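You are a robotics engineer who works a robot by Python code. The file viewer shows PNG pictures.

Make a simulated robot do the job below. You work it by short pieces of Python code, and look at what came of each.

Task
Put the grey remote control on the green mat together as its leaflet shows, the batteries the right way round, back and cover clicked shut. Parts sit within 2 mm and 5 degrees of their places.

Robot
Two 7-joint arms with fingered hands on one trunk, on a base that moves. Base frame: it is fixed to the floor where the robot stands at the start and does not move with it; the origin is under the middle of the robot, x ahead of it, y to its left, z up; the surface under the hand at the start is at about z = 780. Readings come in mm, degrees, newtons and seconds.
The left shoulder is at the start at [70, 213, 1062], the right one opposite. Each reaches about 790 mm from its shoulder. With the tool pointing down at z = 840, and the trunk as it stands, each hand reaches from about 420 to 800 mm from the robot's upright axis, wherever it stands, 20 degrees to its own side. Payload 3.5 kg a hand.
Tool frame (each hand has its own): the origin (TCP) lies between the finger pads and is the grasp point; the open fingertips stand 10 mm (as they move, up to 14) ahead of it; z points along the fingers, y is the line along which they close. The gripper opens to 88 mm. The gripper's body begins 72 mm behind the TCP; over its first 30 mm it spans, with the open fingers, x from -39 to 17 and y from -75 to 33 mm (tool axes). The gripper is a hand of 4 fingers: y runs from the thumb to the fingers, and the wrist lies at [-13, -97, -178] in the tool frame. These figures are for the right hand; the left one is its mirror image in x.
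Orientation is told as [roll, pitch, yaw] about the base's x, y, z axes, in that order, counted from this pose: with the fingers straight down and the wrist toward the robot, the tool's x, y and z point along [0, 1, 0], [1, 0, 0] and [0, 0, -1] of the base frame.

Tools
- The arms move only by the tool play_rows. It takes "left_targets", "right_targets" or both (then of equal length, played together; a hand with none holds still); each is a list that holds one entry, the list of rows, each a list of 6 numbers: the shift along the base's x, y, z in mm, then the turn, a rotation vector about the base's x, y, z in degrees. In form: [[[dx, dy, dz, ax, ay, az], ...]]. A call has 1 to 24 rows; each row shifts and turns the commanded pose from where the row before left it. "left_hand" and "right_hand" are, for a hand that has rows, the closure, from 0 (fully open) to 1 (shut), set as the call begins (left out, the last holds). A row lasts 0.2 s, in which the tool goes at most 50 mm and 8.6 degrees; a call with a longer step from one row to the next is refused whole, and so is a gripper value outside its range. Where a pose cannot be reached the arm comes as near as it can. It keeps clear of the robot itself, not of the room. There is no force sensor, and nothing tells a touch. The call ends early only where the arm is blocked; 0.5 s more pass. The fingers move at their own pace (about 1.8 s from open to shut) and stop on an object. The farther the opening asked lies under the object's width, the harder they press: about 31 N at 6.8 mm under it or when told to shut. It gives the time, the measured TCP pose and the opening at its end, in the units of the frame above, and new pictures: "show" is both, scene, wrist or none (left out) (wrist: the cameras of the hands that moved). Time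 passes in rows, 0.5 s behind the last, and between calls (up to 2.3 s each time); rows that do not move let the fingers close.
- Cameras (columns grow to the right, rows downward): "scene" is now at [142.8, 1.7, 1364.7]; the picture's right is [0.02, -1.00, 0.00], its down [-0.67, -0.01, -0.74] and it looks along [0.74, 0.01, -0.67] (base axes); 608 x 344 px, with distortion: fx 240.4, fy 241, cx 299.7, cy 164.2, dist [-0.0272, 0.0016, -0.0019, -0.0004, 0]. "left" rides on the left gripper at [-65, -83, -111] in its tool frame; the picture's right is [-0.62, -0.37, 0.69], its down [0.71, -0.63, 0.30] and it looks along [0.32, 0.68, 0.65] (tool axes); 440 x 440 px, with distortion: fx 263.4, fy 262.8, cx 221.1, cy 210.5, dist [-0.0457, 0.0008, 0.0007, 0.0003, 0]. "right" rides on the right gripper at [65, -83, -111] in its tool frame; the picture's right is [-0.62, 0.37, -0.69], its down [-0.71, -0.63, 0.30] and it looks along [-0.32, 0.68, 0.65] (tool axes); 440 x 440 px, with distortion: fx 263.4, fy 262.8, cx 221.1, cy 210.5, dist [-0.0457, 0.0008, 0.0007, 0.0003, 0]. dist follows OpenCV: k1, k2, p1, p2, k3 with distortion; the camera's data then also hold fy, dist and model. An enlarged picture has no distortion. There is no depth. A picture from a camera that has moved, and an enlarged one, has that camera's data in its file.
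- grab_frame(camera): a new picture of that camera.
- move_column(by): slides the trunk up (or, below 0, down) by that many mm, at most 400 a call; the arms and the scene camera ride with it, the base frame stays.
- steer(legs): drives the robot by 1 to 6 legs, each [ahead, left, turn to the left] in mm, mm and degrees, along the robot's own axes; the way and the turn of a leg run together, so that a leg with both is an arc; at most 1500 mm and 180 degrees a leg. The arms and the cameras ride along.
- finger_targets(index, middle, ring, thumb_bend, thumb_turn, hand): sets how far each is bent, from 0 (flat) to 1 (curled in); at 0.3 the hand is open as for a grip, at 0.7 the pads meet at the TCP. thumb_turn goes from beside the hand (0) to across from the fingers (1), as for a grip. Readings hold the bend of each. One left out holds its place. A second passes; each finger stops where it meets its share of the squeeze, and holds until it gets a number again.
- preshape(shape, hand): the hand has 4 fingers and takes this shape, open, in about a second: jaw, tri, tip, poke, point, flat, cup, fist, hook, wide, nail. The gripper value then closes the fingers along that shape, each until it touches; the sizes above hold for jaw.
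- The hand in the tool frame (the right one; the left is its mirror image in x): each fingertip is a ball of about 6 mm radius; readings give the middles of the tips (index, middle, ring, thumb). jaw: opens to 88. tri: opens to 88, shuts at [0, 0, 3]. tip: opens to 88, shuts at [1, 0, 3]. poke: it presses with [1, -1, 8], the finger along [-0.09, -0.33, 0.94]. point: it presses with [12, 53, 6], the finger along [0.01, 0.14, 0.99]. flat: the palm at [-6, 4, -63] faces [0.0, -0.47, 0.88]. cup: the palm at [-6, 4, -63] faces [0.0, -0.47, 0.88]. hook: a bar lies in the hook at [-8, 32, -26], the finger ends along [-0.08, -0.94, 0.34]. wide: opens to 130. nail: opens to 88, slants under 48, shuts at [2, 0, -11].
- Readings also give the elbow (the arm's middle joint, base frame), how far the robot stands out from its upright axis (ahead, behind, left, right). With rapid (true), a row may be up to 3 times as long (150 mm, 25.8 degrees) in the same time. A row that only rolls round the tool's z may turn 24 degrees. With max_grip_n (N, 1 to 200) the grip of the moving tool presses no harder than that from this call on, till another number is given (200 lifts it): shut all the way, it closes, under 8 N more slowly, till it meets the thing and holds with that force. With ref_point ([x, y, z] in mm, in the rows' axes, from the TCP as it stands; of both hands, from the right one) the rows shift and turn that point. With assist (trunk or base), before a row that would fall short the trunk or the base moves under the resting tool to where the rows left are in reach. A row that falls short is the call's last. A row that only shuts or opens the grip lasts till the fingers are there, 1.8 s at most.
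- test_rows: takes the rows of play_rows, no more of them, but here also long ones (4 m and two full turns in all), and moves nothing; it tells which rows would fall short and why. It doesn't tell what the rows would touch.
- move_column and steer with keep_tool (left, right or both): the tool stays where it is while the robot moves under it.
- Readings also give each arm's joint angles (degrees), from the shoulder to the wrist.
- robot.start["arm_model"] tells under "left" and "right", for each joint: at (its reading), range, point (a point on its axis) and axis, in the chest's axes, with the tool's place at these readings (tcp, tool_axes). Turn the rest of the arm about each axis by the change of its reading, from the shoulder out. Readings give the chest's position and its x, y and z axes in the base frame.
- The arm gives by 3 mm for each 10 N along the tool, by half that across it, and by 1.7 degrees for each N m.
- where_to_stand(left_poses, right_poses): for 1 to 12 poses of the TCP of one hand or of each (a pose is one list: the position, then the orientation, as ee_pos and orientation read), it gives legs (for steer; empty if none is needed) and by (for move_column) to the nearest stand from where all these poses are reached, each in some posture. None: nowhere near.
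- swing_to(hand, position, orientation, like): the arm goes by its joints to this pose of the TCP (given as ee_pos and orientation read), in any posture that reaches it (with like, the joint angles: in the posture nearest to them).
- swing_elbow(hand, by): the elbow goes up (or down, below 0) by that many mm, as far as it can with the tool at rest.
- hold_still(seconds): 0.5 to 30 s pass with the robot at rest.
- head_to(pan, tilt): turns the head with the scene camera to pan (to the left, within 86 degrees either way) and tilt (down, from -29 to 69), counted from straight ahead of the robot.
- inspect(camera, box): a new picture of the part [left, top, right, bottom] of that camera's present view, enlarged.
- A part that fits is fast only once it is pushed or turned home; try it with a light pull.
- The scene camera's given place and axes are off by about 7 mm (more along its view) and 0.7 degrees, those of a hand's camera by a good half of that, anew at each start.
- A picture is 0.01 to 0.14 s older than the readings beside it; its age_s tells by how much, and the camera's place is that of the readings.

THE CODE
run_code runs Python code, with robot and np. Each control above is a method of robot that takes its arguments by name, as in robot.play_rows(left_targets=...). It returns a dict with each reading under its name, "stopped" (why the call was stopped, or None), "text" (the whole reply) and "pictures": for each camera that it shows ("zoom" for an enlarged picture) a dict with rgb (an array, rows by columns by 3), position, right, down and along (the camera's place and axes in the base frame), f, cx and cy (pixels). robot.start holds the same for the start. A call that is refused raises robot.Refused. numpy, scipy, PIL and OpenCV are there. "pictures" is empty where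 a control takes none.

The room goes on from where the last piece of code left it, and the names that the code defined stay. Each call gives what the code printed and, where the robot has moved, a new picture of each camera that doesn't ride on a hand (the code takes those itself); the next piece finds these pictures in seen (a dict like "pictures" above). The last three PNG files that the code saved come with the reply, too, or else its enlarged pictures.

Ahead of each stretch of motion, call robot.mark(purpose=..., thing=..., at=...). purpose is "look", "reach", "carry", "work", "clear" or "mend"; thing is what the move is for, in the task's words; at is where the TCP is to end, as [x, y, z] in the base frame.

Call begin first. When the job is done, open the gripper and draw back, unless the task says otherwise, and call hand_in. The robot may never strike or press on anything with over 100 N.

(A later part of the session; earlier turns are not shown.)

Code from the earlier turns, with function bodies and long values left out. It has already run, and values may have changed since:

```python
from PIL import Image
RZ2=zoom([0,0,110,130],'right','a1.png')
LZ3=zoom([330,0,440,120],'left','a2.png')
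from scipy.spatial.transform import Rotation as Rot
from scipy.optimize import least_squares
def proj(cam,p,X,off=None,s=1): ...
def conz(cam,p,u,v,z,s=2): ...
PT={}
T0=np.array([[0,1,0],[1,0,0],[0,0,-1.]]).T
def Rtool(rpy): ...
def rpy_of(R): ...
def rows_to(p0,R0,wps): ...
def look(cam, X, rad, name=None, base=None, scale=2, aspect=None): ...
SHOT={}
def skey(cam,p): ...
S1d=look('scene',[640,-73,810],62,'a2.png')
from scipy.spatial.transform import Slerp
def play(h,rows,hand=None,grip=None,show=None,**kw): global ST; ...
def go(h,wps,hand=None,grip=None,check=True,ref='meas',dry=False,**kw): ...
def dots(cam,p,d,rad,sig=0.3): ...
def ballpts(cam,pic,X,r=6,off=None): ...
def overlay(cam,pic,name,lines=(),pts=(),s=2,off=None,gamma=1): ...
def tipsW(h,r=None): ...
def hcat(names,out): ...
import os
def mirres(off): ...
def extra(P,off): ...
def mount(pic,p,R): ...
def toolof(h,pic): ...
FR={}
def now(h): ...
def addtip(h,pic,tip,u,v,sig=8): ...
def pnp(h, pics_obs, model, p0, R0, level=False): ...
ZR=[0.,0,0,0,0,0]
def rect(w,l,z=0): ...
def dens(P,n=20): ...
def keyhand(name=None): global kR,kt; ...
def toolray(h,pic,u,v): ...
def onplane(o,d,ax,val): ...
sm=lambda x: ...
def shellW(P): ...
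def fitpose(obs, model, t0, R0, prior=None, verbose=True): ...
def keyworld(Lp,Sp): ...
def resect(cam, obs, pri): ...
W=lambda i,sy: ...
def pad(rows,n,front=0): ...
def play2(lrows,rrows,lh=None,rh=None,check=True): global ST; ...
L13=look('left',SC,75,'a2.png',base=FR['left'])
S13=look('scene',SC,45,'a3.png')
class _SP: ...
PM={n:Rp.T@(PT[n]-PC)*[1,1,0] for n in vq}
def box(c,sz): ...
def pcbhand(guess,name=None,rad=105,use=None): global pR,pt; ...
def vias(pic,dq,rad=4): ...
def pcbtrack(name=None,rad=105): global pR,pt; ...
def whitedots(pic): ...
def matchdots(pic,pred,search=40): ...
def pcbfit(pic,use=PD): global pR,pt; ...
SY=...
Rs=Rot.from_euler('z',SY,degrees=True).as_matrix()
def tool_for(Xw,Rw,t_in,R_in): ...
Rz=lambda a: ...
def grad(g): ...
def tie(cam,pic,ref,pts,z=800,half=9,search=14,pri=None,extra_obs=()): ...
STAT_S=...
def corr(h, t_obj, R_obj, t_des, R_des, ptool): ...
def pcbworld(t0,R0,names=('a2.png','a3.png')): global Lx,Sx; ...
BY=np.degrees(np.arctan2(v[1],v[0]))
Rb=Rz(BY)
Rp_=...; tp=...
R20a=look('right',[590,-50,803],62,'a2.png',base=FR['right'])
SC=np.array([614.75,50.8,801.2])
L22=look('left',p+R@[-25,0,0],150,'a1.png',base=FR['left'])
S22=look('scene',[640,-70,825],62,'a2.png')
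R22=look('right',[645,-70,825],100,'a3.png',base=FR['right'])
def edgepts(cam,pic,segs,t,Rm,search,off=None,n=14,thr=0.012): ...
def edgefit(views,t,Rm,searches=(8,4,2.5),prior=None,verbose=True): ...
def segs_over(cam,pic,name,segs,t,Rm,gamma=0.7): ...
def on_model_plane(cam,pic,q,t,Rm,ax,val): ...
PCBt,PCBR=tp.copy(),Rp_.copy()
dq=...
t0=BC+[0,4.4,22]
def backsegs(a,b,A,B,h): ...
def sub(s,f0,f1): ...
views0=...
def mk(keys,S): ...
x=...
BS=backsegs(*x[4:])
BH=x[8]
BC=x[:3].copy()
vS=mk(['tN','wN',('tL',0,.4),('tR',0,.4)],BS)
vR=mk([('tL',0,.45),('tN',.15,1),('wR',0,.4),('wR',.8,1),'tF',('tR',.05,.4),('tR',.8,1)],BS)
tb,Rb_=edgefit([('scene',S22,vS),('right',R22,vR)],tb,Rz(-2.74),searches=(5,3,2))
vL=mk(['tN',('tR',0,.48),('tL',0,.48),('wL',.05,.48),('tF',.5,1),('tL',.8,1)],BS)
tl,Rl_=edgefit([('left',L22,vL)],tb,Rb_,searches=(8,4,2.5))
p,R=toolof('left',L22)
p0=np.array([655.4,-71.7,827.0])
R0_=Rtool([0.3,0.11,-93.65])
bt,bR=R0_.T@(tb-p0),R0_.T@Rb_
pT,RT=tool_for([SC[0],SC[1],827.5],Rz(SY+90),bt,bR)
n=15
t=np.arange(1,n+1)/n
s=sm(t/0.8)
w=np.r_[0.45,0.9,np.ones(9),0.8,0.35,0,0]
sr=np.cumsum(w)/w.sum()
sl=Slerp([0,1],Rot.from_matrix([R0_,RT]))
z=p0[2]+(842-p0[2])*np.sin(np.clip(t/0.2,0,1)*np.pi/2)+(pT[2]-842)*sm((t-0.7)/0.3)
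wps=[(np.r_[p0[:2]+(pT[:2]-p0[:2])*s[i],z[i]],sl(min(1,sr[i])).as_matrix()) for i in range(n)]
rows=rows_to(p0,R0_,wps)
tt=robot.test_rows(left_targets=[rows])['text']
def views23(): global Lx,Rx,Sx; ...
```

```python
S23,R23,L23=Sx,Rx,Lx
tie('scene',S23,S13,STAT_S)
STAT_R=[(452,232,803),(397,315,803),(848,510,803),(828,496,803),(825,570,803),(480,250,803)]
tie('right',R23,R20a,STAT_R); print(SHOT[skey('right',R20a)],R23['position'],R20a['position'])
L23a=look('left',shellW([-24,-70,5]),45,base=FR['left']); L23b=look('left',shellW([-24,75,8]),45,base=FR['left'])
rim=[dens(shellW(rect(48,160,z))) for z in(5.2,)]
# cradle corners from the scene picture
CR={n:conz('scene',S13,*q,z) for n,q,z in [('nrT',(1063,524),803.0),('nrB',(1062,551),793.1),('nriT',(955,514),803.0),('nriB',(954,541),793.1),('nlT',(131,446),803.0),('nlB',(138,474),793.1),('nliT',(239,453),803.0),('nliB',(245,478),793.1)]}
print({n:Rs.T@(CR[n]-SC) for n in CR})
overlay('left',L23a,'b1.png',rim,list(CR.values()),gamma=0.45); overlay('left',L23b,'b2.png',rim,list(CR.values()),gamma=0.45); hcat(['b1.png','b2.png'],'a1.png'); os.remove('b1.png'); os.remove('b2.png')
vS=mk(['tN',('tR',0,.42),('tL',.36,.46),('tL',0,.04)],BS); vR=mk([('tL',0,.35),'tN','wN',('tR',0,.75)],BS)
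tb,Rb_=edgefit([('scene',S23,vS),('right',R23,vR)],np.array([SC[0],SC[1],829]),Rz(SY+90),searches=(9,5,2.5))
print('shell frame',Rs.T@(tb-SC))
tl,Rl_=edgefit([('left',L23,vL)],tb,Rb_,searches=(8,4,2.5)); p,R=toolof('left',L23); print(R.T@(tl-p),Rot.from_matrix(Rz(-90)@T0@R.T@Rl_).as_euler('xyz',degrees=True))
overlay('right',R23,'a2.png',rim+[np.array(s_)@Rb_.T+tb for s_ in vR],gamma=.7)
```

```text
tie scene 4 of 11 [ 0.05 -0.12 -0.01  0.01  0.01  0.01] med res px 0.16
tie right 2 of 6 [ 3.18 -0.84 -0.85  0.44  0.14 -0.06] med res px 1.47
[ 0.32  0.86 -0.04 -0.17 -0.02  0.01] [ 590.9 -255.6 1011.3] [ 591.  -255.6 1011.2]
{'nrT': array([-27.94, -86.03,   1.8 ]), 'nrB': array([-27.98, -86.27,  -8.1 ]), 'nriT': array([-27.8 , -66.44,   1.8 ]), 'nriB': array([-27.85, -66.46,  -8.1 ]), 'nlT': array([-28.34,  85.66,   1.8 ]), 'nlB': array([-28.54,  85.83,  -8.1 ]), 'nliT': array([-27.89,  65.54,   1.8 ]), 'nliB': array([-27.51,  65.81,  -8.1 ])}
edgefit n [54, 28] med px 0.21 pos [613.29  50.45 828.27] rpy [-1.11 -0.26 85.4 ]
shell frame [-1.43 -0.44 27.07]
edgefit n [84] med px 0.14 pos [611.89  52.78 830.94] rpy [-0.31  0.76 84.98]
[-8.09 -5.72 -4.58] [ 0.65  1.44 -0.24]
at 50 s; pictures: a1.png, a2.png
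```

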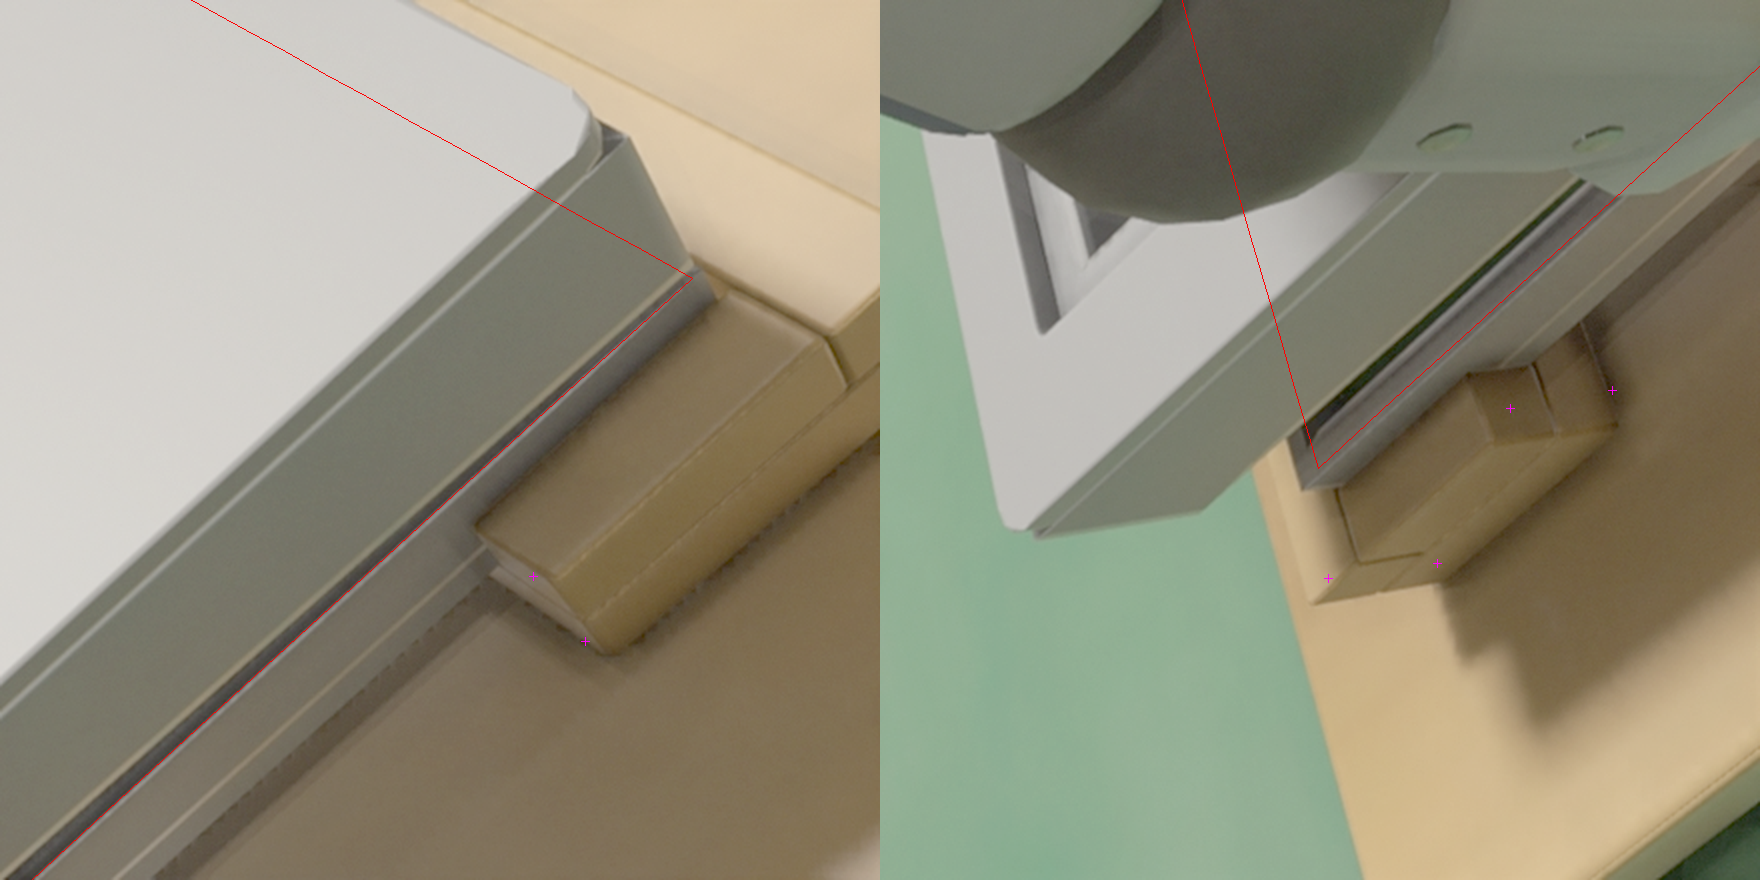

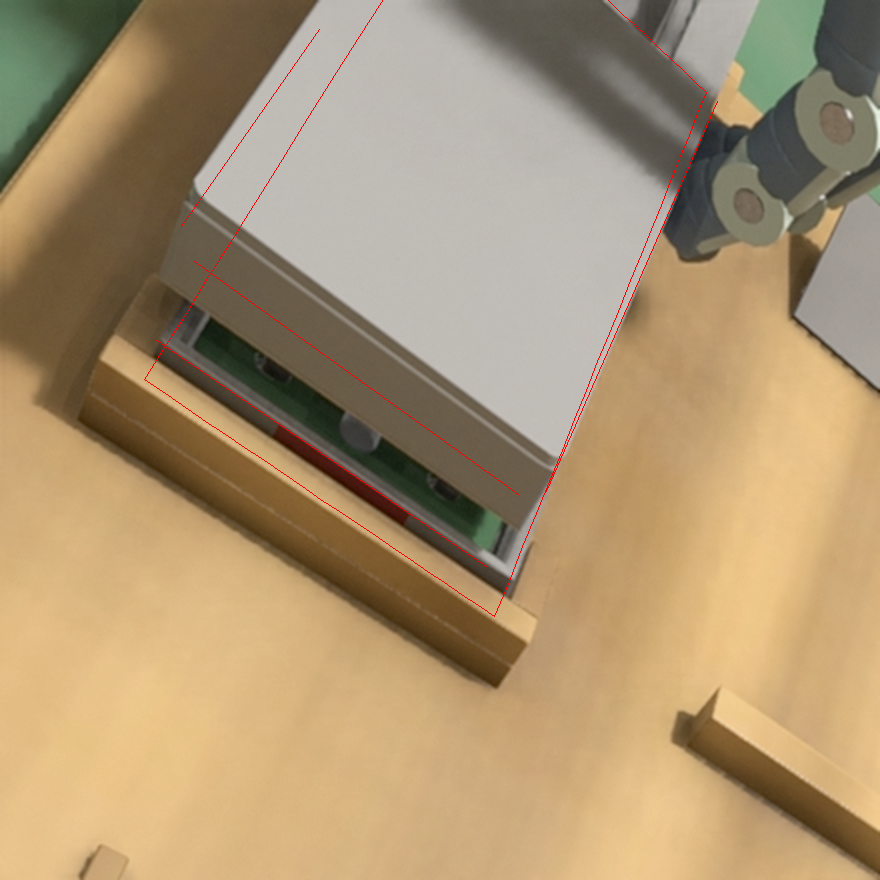

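```python
CW=lambda x,y,z:shellW([x,y-0.25,0])*[1,1,0]+[0,0,z]
SHOT[skey('right',R23)]=SHOT[skey('right',R20a)]
for n,X in dict(nrT=CW(-28,-86,803),nrB=CW(-28,-86,793.1),frT=CW(28,-86,803),frB=CW(28,-86,793.1),cNR=PT['cNR'],sNR=shellW([-24,-80,5]),sFR=shellW([24,-80,5])).items(): print(n,proj('right',R23,X,s=2))
resect('right',[(R23,CW(-28,-86,803),(99,358),1.5),(R23,CW(-28,-86,793.1),(79,418),1.5),(R23,CW(28,-86,803),(528,643),1.5),(R23,CW(28,-86,793.1),(498,687),1.5),(R23,PT['cNR'],(795,316),3)]+[(R20a,PCBt+PCBR@PM[n],dq[n],1.5) for n in dq],[1,1,1,.1,.1,.1])
resect('left',[(L23a,CW(-28,-66,803),(552,571),3),(L23a,CW(-28,-66,793.1),(609,655),3),(L23b,CW(-28,86,803),(431,604),3),(L23b,CW(-28,66,803),(612,443),3),(L23b,CW(-28,66,793.1),(738,424),3)],[1.2,1.2,1.2,.1,.1,.1])
SHOT[skey('left',L23)]=SHOT[skey('left',L23a)]
print('shell corners by left cam',Rs.T@(conz('left',L23b,423,488,806.2)-SC),'by right cam',Rs.T@(conz('right',R23,158,341,806.2)-SC),Rs.T@(conz('right',R23,512,581,806.2)-SC))
tb,Rb_=edgefit([('scene',S23,vS),('right',R23,vR),('left',L23,vL)],tb,Rb_,searches=(9,5,2.5)); print('shell frame',Rs.T@(tb-SC))
print('wall corners',[Rs.T@(tb+Rb_@np.array([x,y,-BH])-SC) for x,y in[(-80,24),(-80,-24),(80,24),(80,-24)]])
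overlay('right',R23,'a2.png',rim+[np.array(s_)@Rb_.T+tb for s_ in vR],gamma=.7); segs_over('left',L23,'a3.png',vL,tb,Rb_)
```

```text
nrT [103.01 364.56]
nrB [ 83.64 417.99]
frT [518.61 640.59]
frB [491.43 680.38]
cNR [791.36 312.42]
sNR [160.24 341.98]
sFR [512.14 582.53]
resect right [-2.04  0.39  3.21  0.06  0.08  0.16] res [ 1.   3.7  1.2 -0.  -4.5  0.1 -2.9 -2.3 -0.3 -0.5  0.3 -0.5  1.1 -0.7
 -0.6 -0.6  0.4  0.4  0.9 -0.6  0.6 -0.6  1.   1.   1.1 -0.4]
resect left [ 0.78  0.13  2.43  0.1  -0.01  0.07] res [ 1.1  3.3 -0.7 -3.   0.7  0.   2.2 -1.  -3.5  0.4]
shell corners by left cam [-23.39  80.18   5.  ] by right cam [-24.04 -80.09   5.  ] [ 23.51 -79.71   5.  ]
edgefit n [56, 53, 79] med px 0.34 pos [613.39  51.78 828.51] rpy [-0.9  -0.27 85.21]
shell frame [-1.42  0.89 27.31]
wall corners [array([-26.71, -78.58,  12.95]), array([ 21.28, -79.49,  13.71]), array([-23.69,  81.39,  13.7 ]), array([24.3 , 80.48, 14.46])]
at 50 s; pictures: a2.png, a3.png
```

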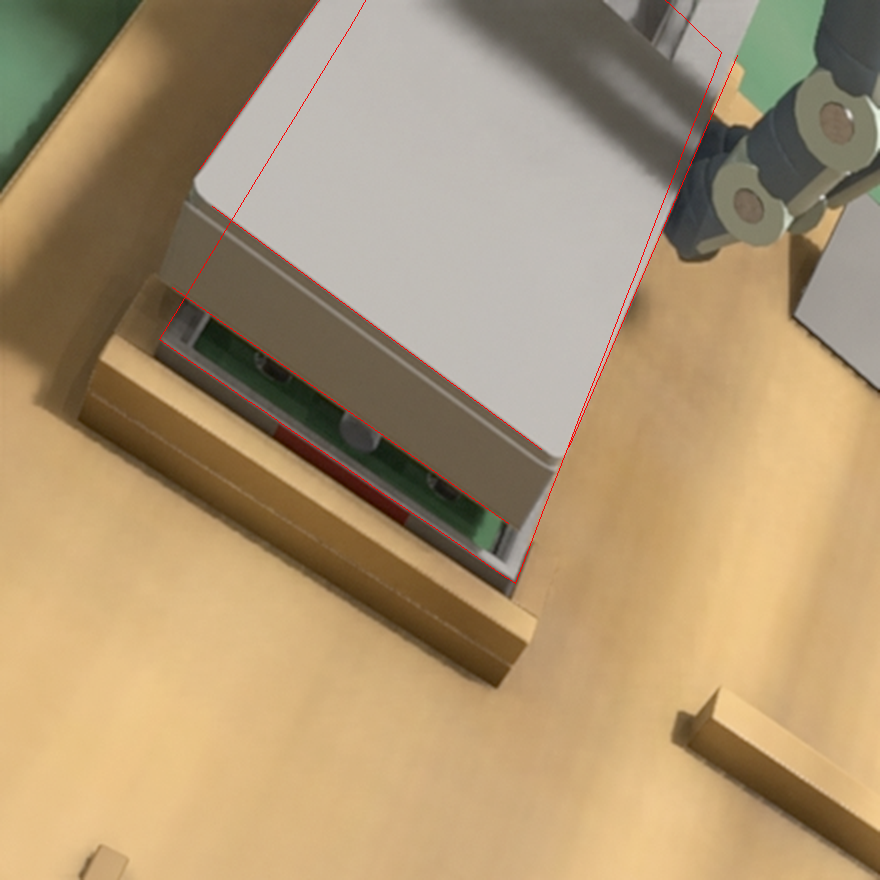

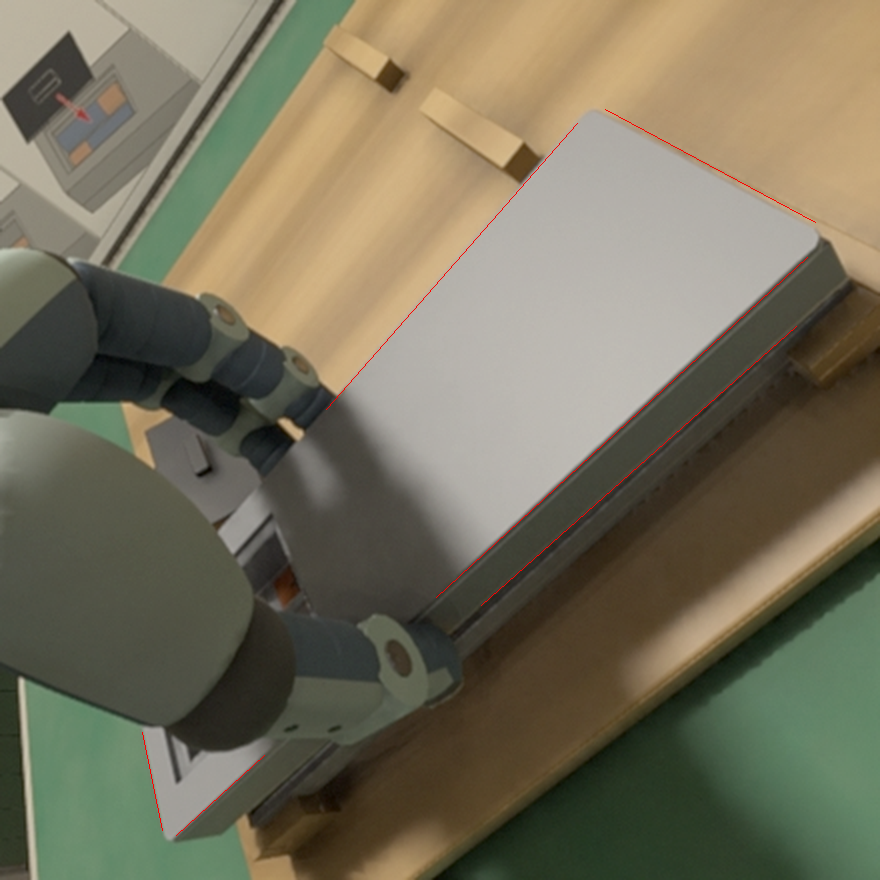

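```python
c=corr('left',tb+[0,0.2,0],Rb_,np.array([SC[0],SC[1],823.3]),Rz(SY+90),tb-Rb_@bR.T@bt); print(c)
play('left',[list(c*[.6,.6,.45,.6,.6,.6]),list(c*[.4,.4,.55,.4,.4,.4])])
CW=lambda x,y,z:shellW([x,y-0.25,0])*[1,1,0]+[0,0,z]
resect('right',[(R23,CW(-28,-86.2,803),(99,358),2),(R23,CW(-28,-86.2,793.1),(79,418),2),(R23,CW(29.4,-86.2,803),(528,643),2),(R23,CW(29.4,-86.2,793.1),(498,687),2),(R23,PT['cNR'],(795,316),3)]+[(R20a,PCBt+PCBR@PM[n],dq[n],1.5) for n in dq],[1,1,1,.1,.1,.1])
RSH=SHOT[skey('right',R23)].copy()
def backlook(t0):
    global Sx,Rx,Lx,La,Lb
    Sx=look('scene',SC+[0,0,10],45); now('right'); Rx=look('right',SC+[0,-60,10],45,base=FR['right']); p,R=now('left'); Lx=look('left',p+R@[-25,0,5],160,base=FR['left'])
    La=look('left',shellW([-24,-70,5]),45,base=FR['left']); Lb=look('left',shellW([-24,75,8]),45,base=FR['left'])
    tie('scene',Sx,S13,STAT_S); SHOT[skey('right',Rx)]=RSH
    tie('right',Rx,R23,[(99,358,803),(79,418,793),(528,643,803),(498,687,793),(720,688,801),(690,745,793)])
    tb,Rb_=edgefit([('scene',Sx,vS),('right',Rx,vR)],t0,Rz(SY+90),searches=(7,4,2.5)); print('shell frame',Rs.T@(tb-SC))
    print('wall corners',[Rs.T@(tb+Rb_@np.array([x,y,-BH])-SC) for x,y in[(-80,24),(-80,-24),(80,24),(80,-24)]])
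    overlay('left',La,'b1.png',gamma=0.45); overlay('left',Lb,'b2.png',gamma=0.45); hcat(['b1.png','b2.png'],'a1.png')
    overlay('right',Rx,'b1.png',gamma=.6); Sz=look('scene',shellW([0,-75,10]),20); overlay('scene',Sz,'b2.png',gamma=.6); hcat(['b1.png','b2.png'],'a2.png'); os.remove('b1.png'); os.remove('b2.png')
    return tb,Rb_
tb,Rb_=backlook(np.array([SC[0],SC[1],823.3]))
```

```text
[ 1.15 -1.11 -5.31 -0.2   0.92  1.08]
left [619.4, 58.5, 820.2] [0.0, 0.0, -3.5] open 40.9 stop None t 50.7
  tips [[-7.3, 23.0, 3.9], [7.9, 22.8, 3.3], [21.7, -2.5, -54.5], [-0.6, -33.0, 2.8]] q [130.9, 5.7, 37.9, 119.7, 38.8, 19.9, 9.8]
resect right [ 0.18  1.44  1.13  0.03  0.   -0.04] res [ 0.5  2.2  0.8 -0.9 -1.   1.8  0.3 -0.4 -1.1 -0.7 -0.1  0.1  0.6 -0.3
 -1.  -0.1 -0.1  0.5  0.5 -0.7  0.2 -0.9 -0.4 -0.1  0.2 -0.2]
tie scene 4 of 11 [ 0.11 -0.1   0.01  0.01  0.02  0.01] med res px 0.28
tie right 1 of 6 [ 0.26  1.51  0.57 -0.05  0.02 -0.01] med res px 0.03
edgefit n [54, 50] med px 0.23 pos [615.23  49.58 821.41] rpy [-0.23  0.64 85.98]
shell frame [ 0.55 -1.18 20.21]
wall corners [array([-23.83, -81.2 ,   7.4 ]), array([ 24.17, -81.46,   7.59]), array([-22.96,  78.79,   5.6 ]), array([25.04, 78.53,  5.79])]
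at 51 s; pictures: scene, a1.png
```

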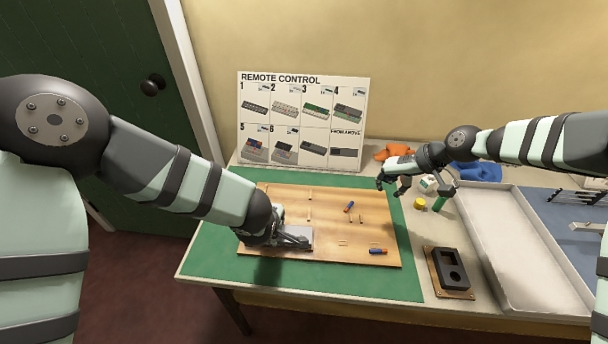

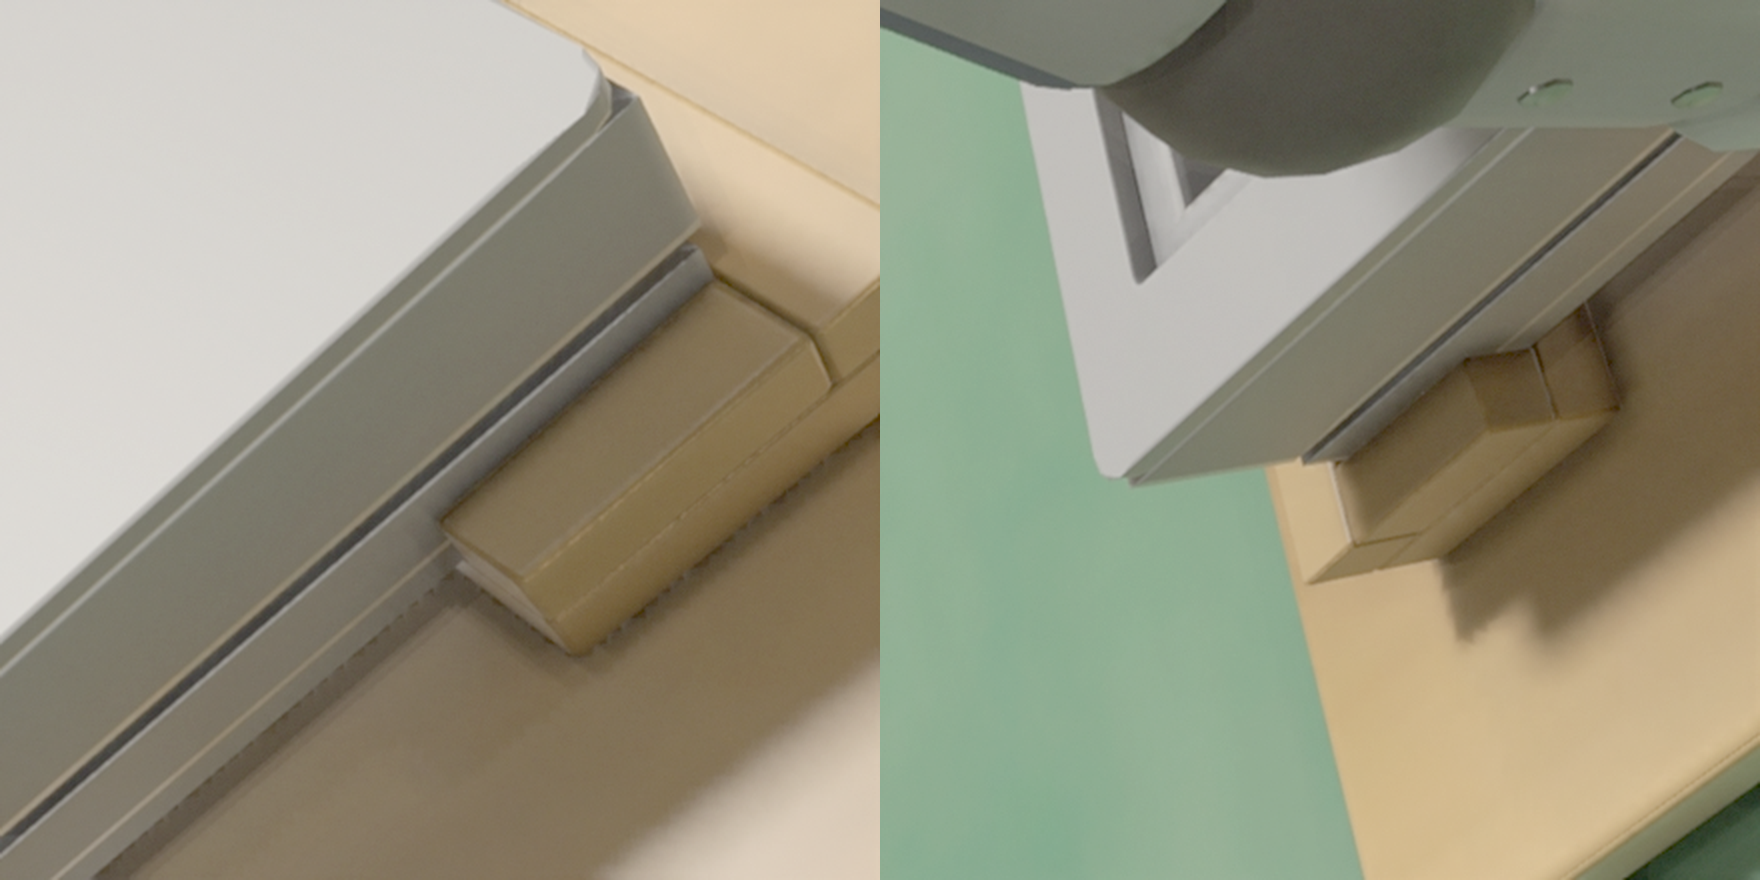

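View /workdir/runs/start0/a2.png

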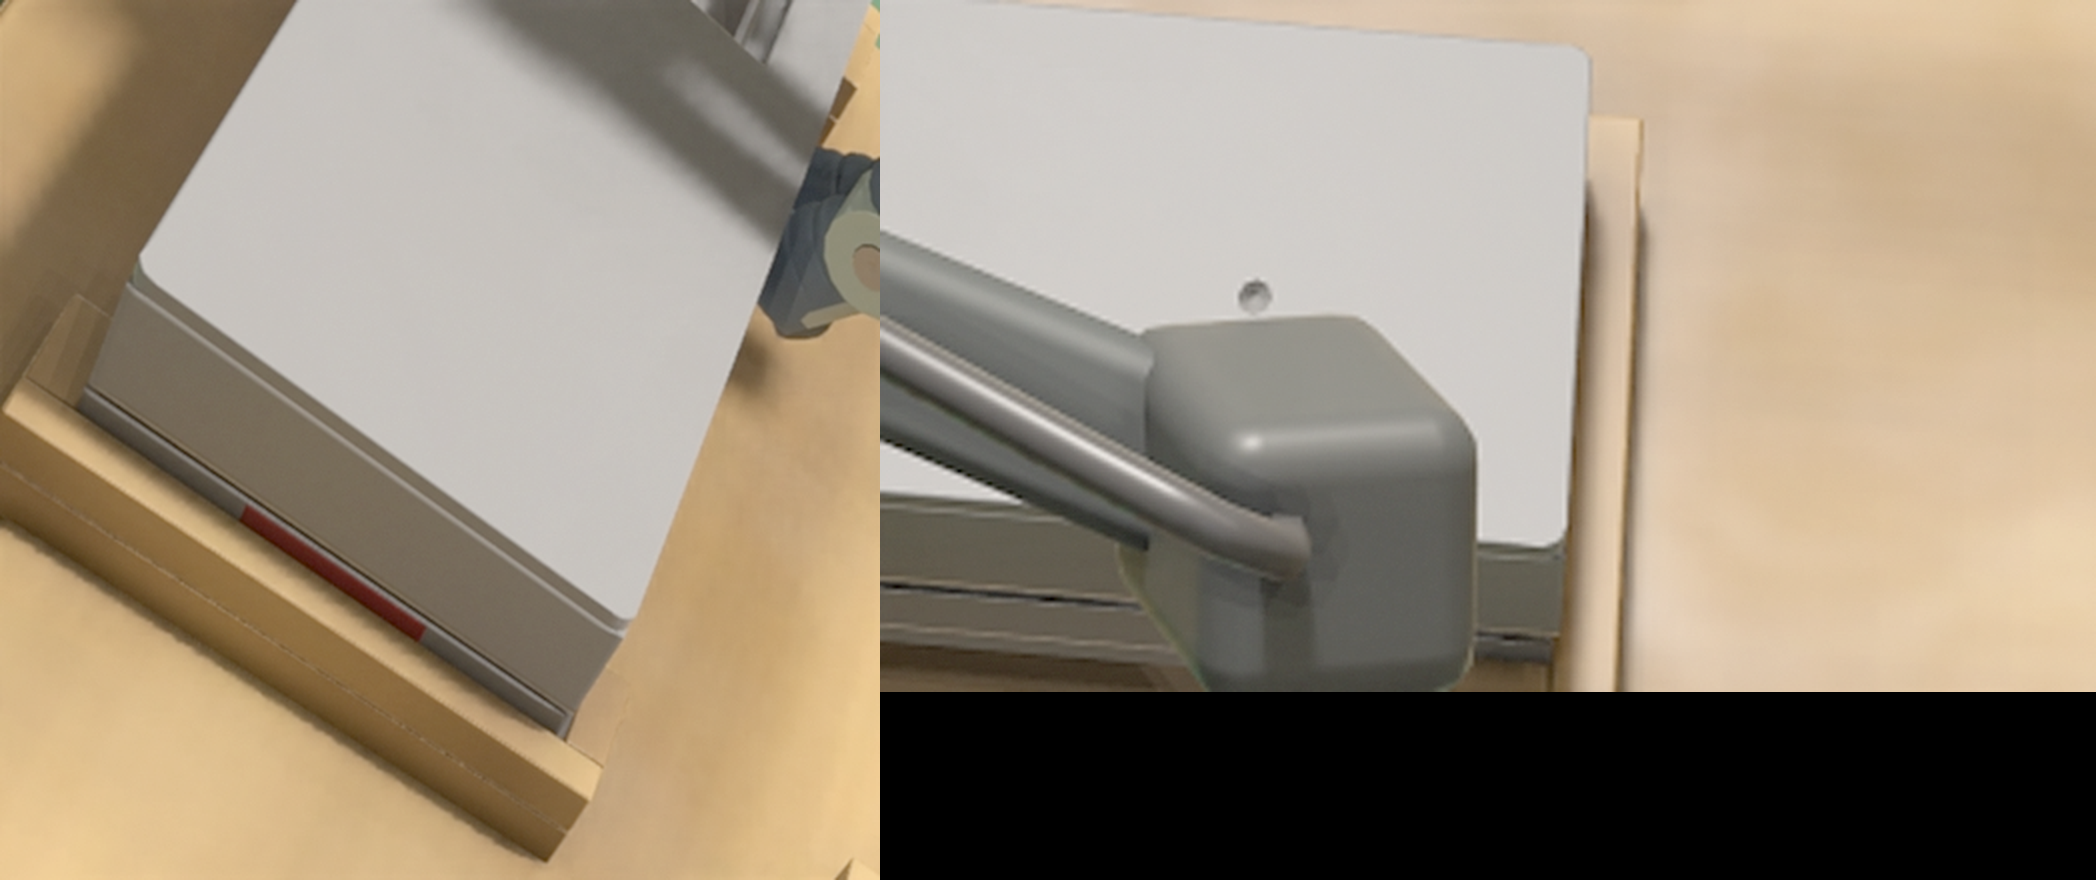

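```python
robot.mark(purpose='work',thing='back of the remote control',at=[619,59,817])
play('left',[[-0.3,0.65,-0.3,0.45,0.1,0.2],[0,0,-1.5,0.1,0,0],[0,0,-2,0,0,0],[0,0,-2,0,0,0],ZR])
def backlook(t0,fit=True):
    global Sx,Rx,Lx,La,Lb
    Sx=look('scene',SC+[0,0,10],45); now('right'); Rx=look('right',SC+[0,-60,10],45,base=FR['right']); p,R=now('left')
    La=look('left',shellW([-24,-70,5]),45,base=FR['left']); Lb=look('left',shellW([-24,75,8]),45,base=FR['left'])
    tie('scene',Sx,S13,STAT_S); SHOT[skey('right',Rx)]=RSH
    tb,Rb_=edgefit([('scene',Sx,vS),('right',Rx,vR)],t0,Rz(SY+90),searches=(7,4,2.5)); print('shell frame',Rs.T@(tb-SC))
    print('wall corners',[Rs.T@(tb+Rb_@np.array([x,y,-BH])-SC) for x,y in[(-80,24),(-80,-24),(80,24),(80,-24)]])
    Sz=look('scene',shellW([0,-75,10]),20)
    sidebyside([La,Lb],'a1.png',0.45); sidebyside([Rx,Sz],'a2.png',0.6)
    return tb,Rb_
def sidebyside(pics,name,gamma=1,s=2):
    ims=[Image.fromarray((255*(p['rgb']/255.)**gamma).astype(np.uint8)) for p in pics]; ims=[i.resize((i.width*s,i.height*s),Image.LANCZOS) for i in ims]
    o=Image.new('RGB',(sum(i.width for i in ims),max(i.height for i in ims))); x=0
    for i in ims: o.paste(i,(x,0)); x+=i.width
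    o.save(name)
tb,Rb_=backlook(np.array([SC[0],SC[1],820.3]))
```

```text
left [619.6, 58.9, 817.0] [0.5, -0.4, -3.5] open 39.3 stop None t 51.7
  tips [[-7.2, 21.9, 3.7], [7.9, 22.2, 3.5], [21.7, -2.5, -54.5], [-0.1, -32.9, 1.8]] q [130.6, 5.2, 37.7, 119.5, 39.0, 20.3, 10.0]
tie scene 4 of 11 [ 0.06 -0.14 -0.02  0.01  0.01  0.01] med res px 0.16
edgefit n [51, 54] med px 0.25 pos [614.88  50.13 820.92] rpy [-0.17  0.13 86.24]
shell frame [ 0.18 -0.66 19.72]
wall corners [array([-23.86, -80.66,   6.23]), array([ 24.14, -80.71,   6.37]), array([-23.7 ,  79.34,   5.86]), array([24.3 , 79.29,  6.  ])]
at 52 s; pictures: scene, a1.png
```

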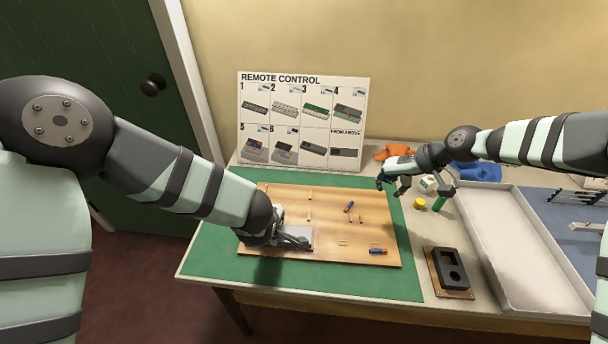

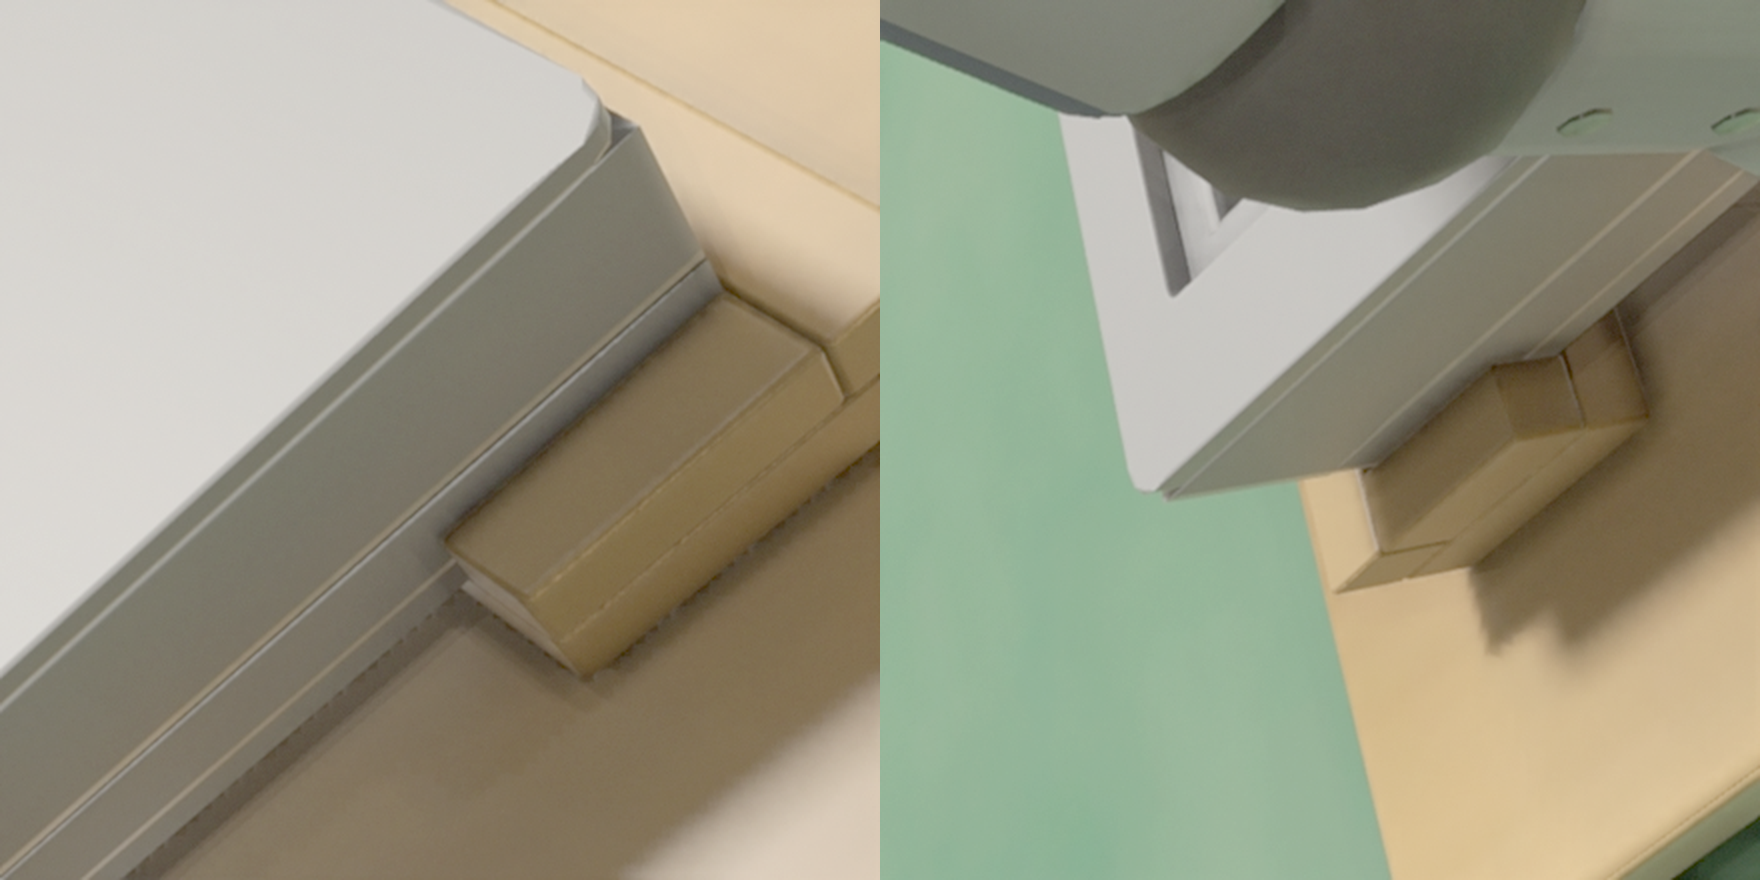

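```python
play('left',[[0,0,-2,0.25,0,0],[0,0,-2.5,0.25,0,0],ZR])
def sidebyside(pics,name,gamma=1,H=800):
    ims=[Image.fromarray((255*(p['rgb']/255.)**gamma).astype(np.uint8)) for p in pics]; ims=[i.resize((int(i.width*H/i.height),H),Image.LANCZOS) for i in ims]
    o=Image.new('RGB',(sum(i.width for i in ims),H)); x=0
    for i in ims: o.paste(i,(x,0)); x+=i.width
    if o.width>1900: o=o.resize((1900,int(H*1900/o.width)),Image.LANCZOS)
    o.save(name)
tb,Rb_=backlook(np.array([SC[0],SC[1]-0.6,820.7]))
```

```text
left [620.0, 60.2, 816.7] [1.1, -0.3, -3.5] open 39.7 stop None t 52.5
  tips [[-7.2, 21.9, 3.7], [7.6, 21.5, 1.8], [21.7, -2.5, -54.5], [-0.1, -32.9, 1.8]] q [130.3, 4.5, 37.7, 119.0, 39.4, 20.1, 10.1]
tie scene 5 of 11 [ 0.1  -0.13 -0.19  0.01  0.01  0.01] med res px 0.4
edgefit n [48, 36] med px 0.2 pos [615.63  50.07 819.52] rpy [-0.39  0.78 85.97]
shell frame [ 0.93 -0.67 18.32]
wall corners [array([-23.43, -80.72,   5.64]), array([ 24.57, -80.98,   5.97]), array([-22.53,  79.27,   3.46]), array([25.47, 79.  ,  3.78])]
at 53 s; pictures: scene, a1.png, a2.png
```

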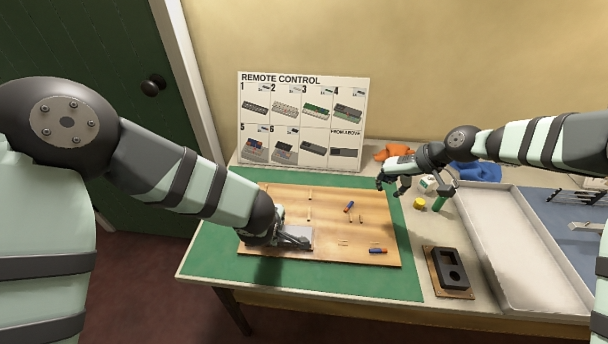

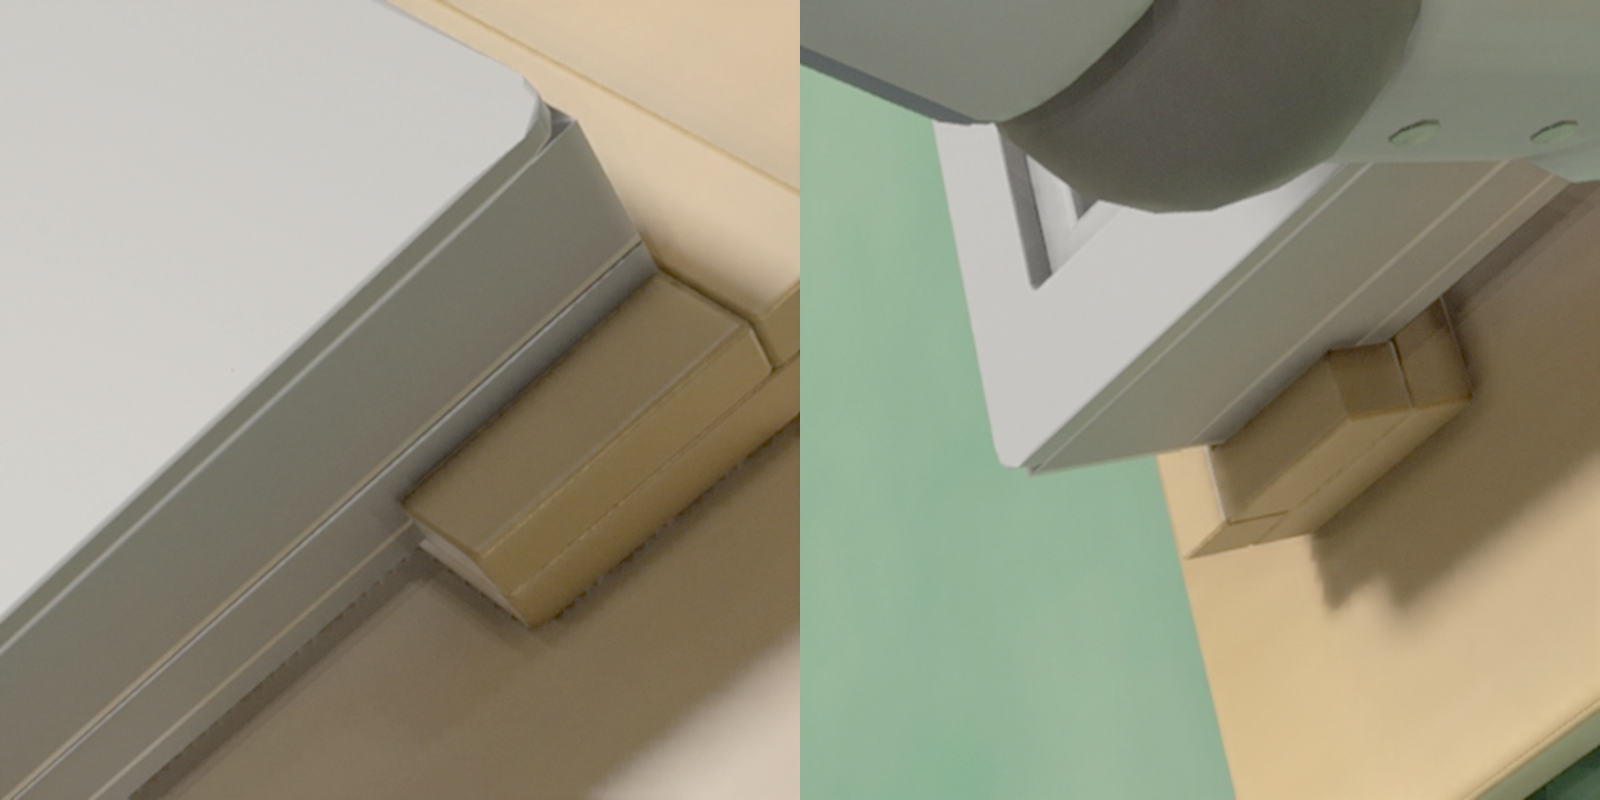

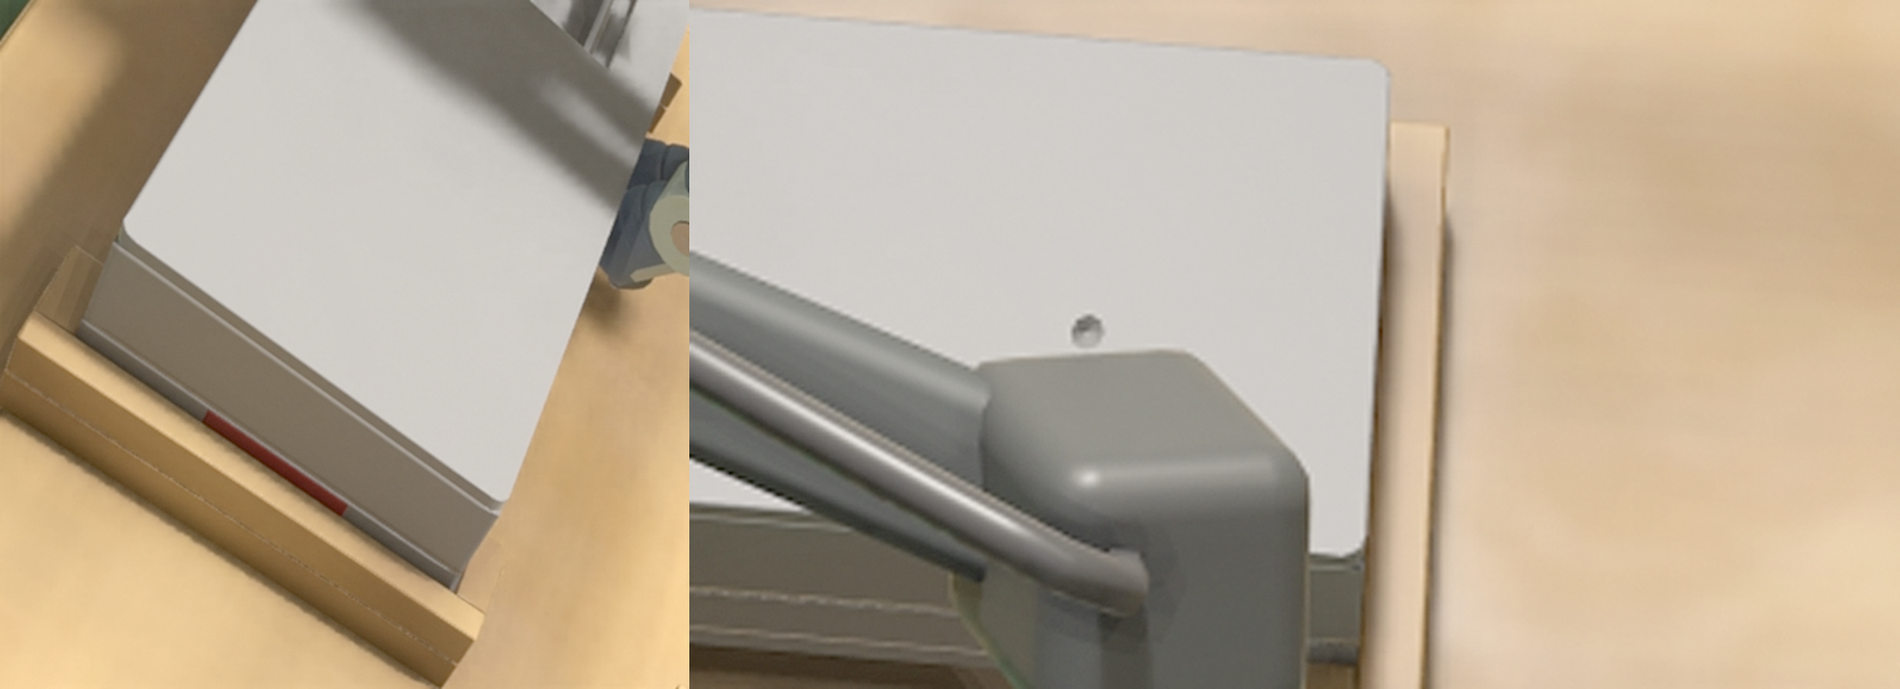

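```python
play('left',[[0,0,4.5,-0.5,0,0],[0,0,4,0,0,0],[0,0,3,0,0,0]])
tb,Rb_=backlook(np.array([SC[0],SC[1]-0.6,823]))
```

```text
left [619.2, 59.7, 820.1] [0.7, 0.2, -3.5] open 39.0 stop None t 53.5
  tips [[-7.2, 21.9, 3.7], [7.3, 21.6, 2.8], [21.7, -2.5, -54.5], [-0.1, -32.9, 1.8]] q [131.2, 5.4, 37.8, 119.8, 39.0, 19.4, 9.8]
tie scene 4 of 11 [ 0.09 -0.16  0.17  0.02  0.03  0.03] med res px 0.18
edgefit n [51, 39] med px 0.22 pos [614.67  50.6  822.63] rpy [-0.05  0.69 86.32]
shell frame [-0.06 -0.2  21.43]
wall corners [array([-24.01, -80.37,   8.76]), array([ 23.99, -80.35,   8.8 ]), array([-24.09,  79.61,   6.83]), array([23.91, 79.64,  6.87])]
at 54 s; pictures: scene, a1.png, a2.png
```

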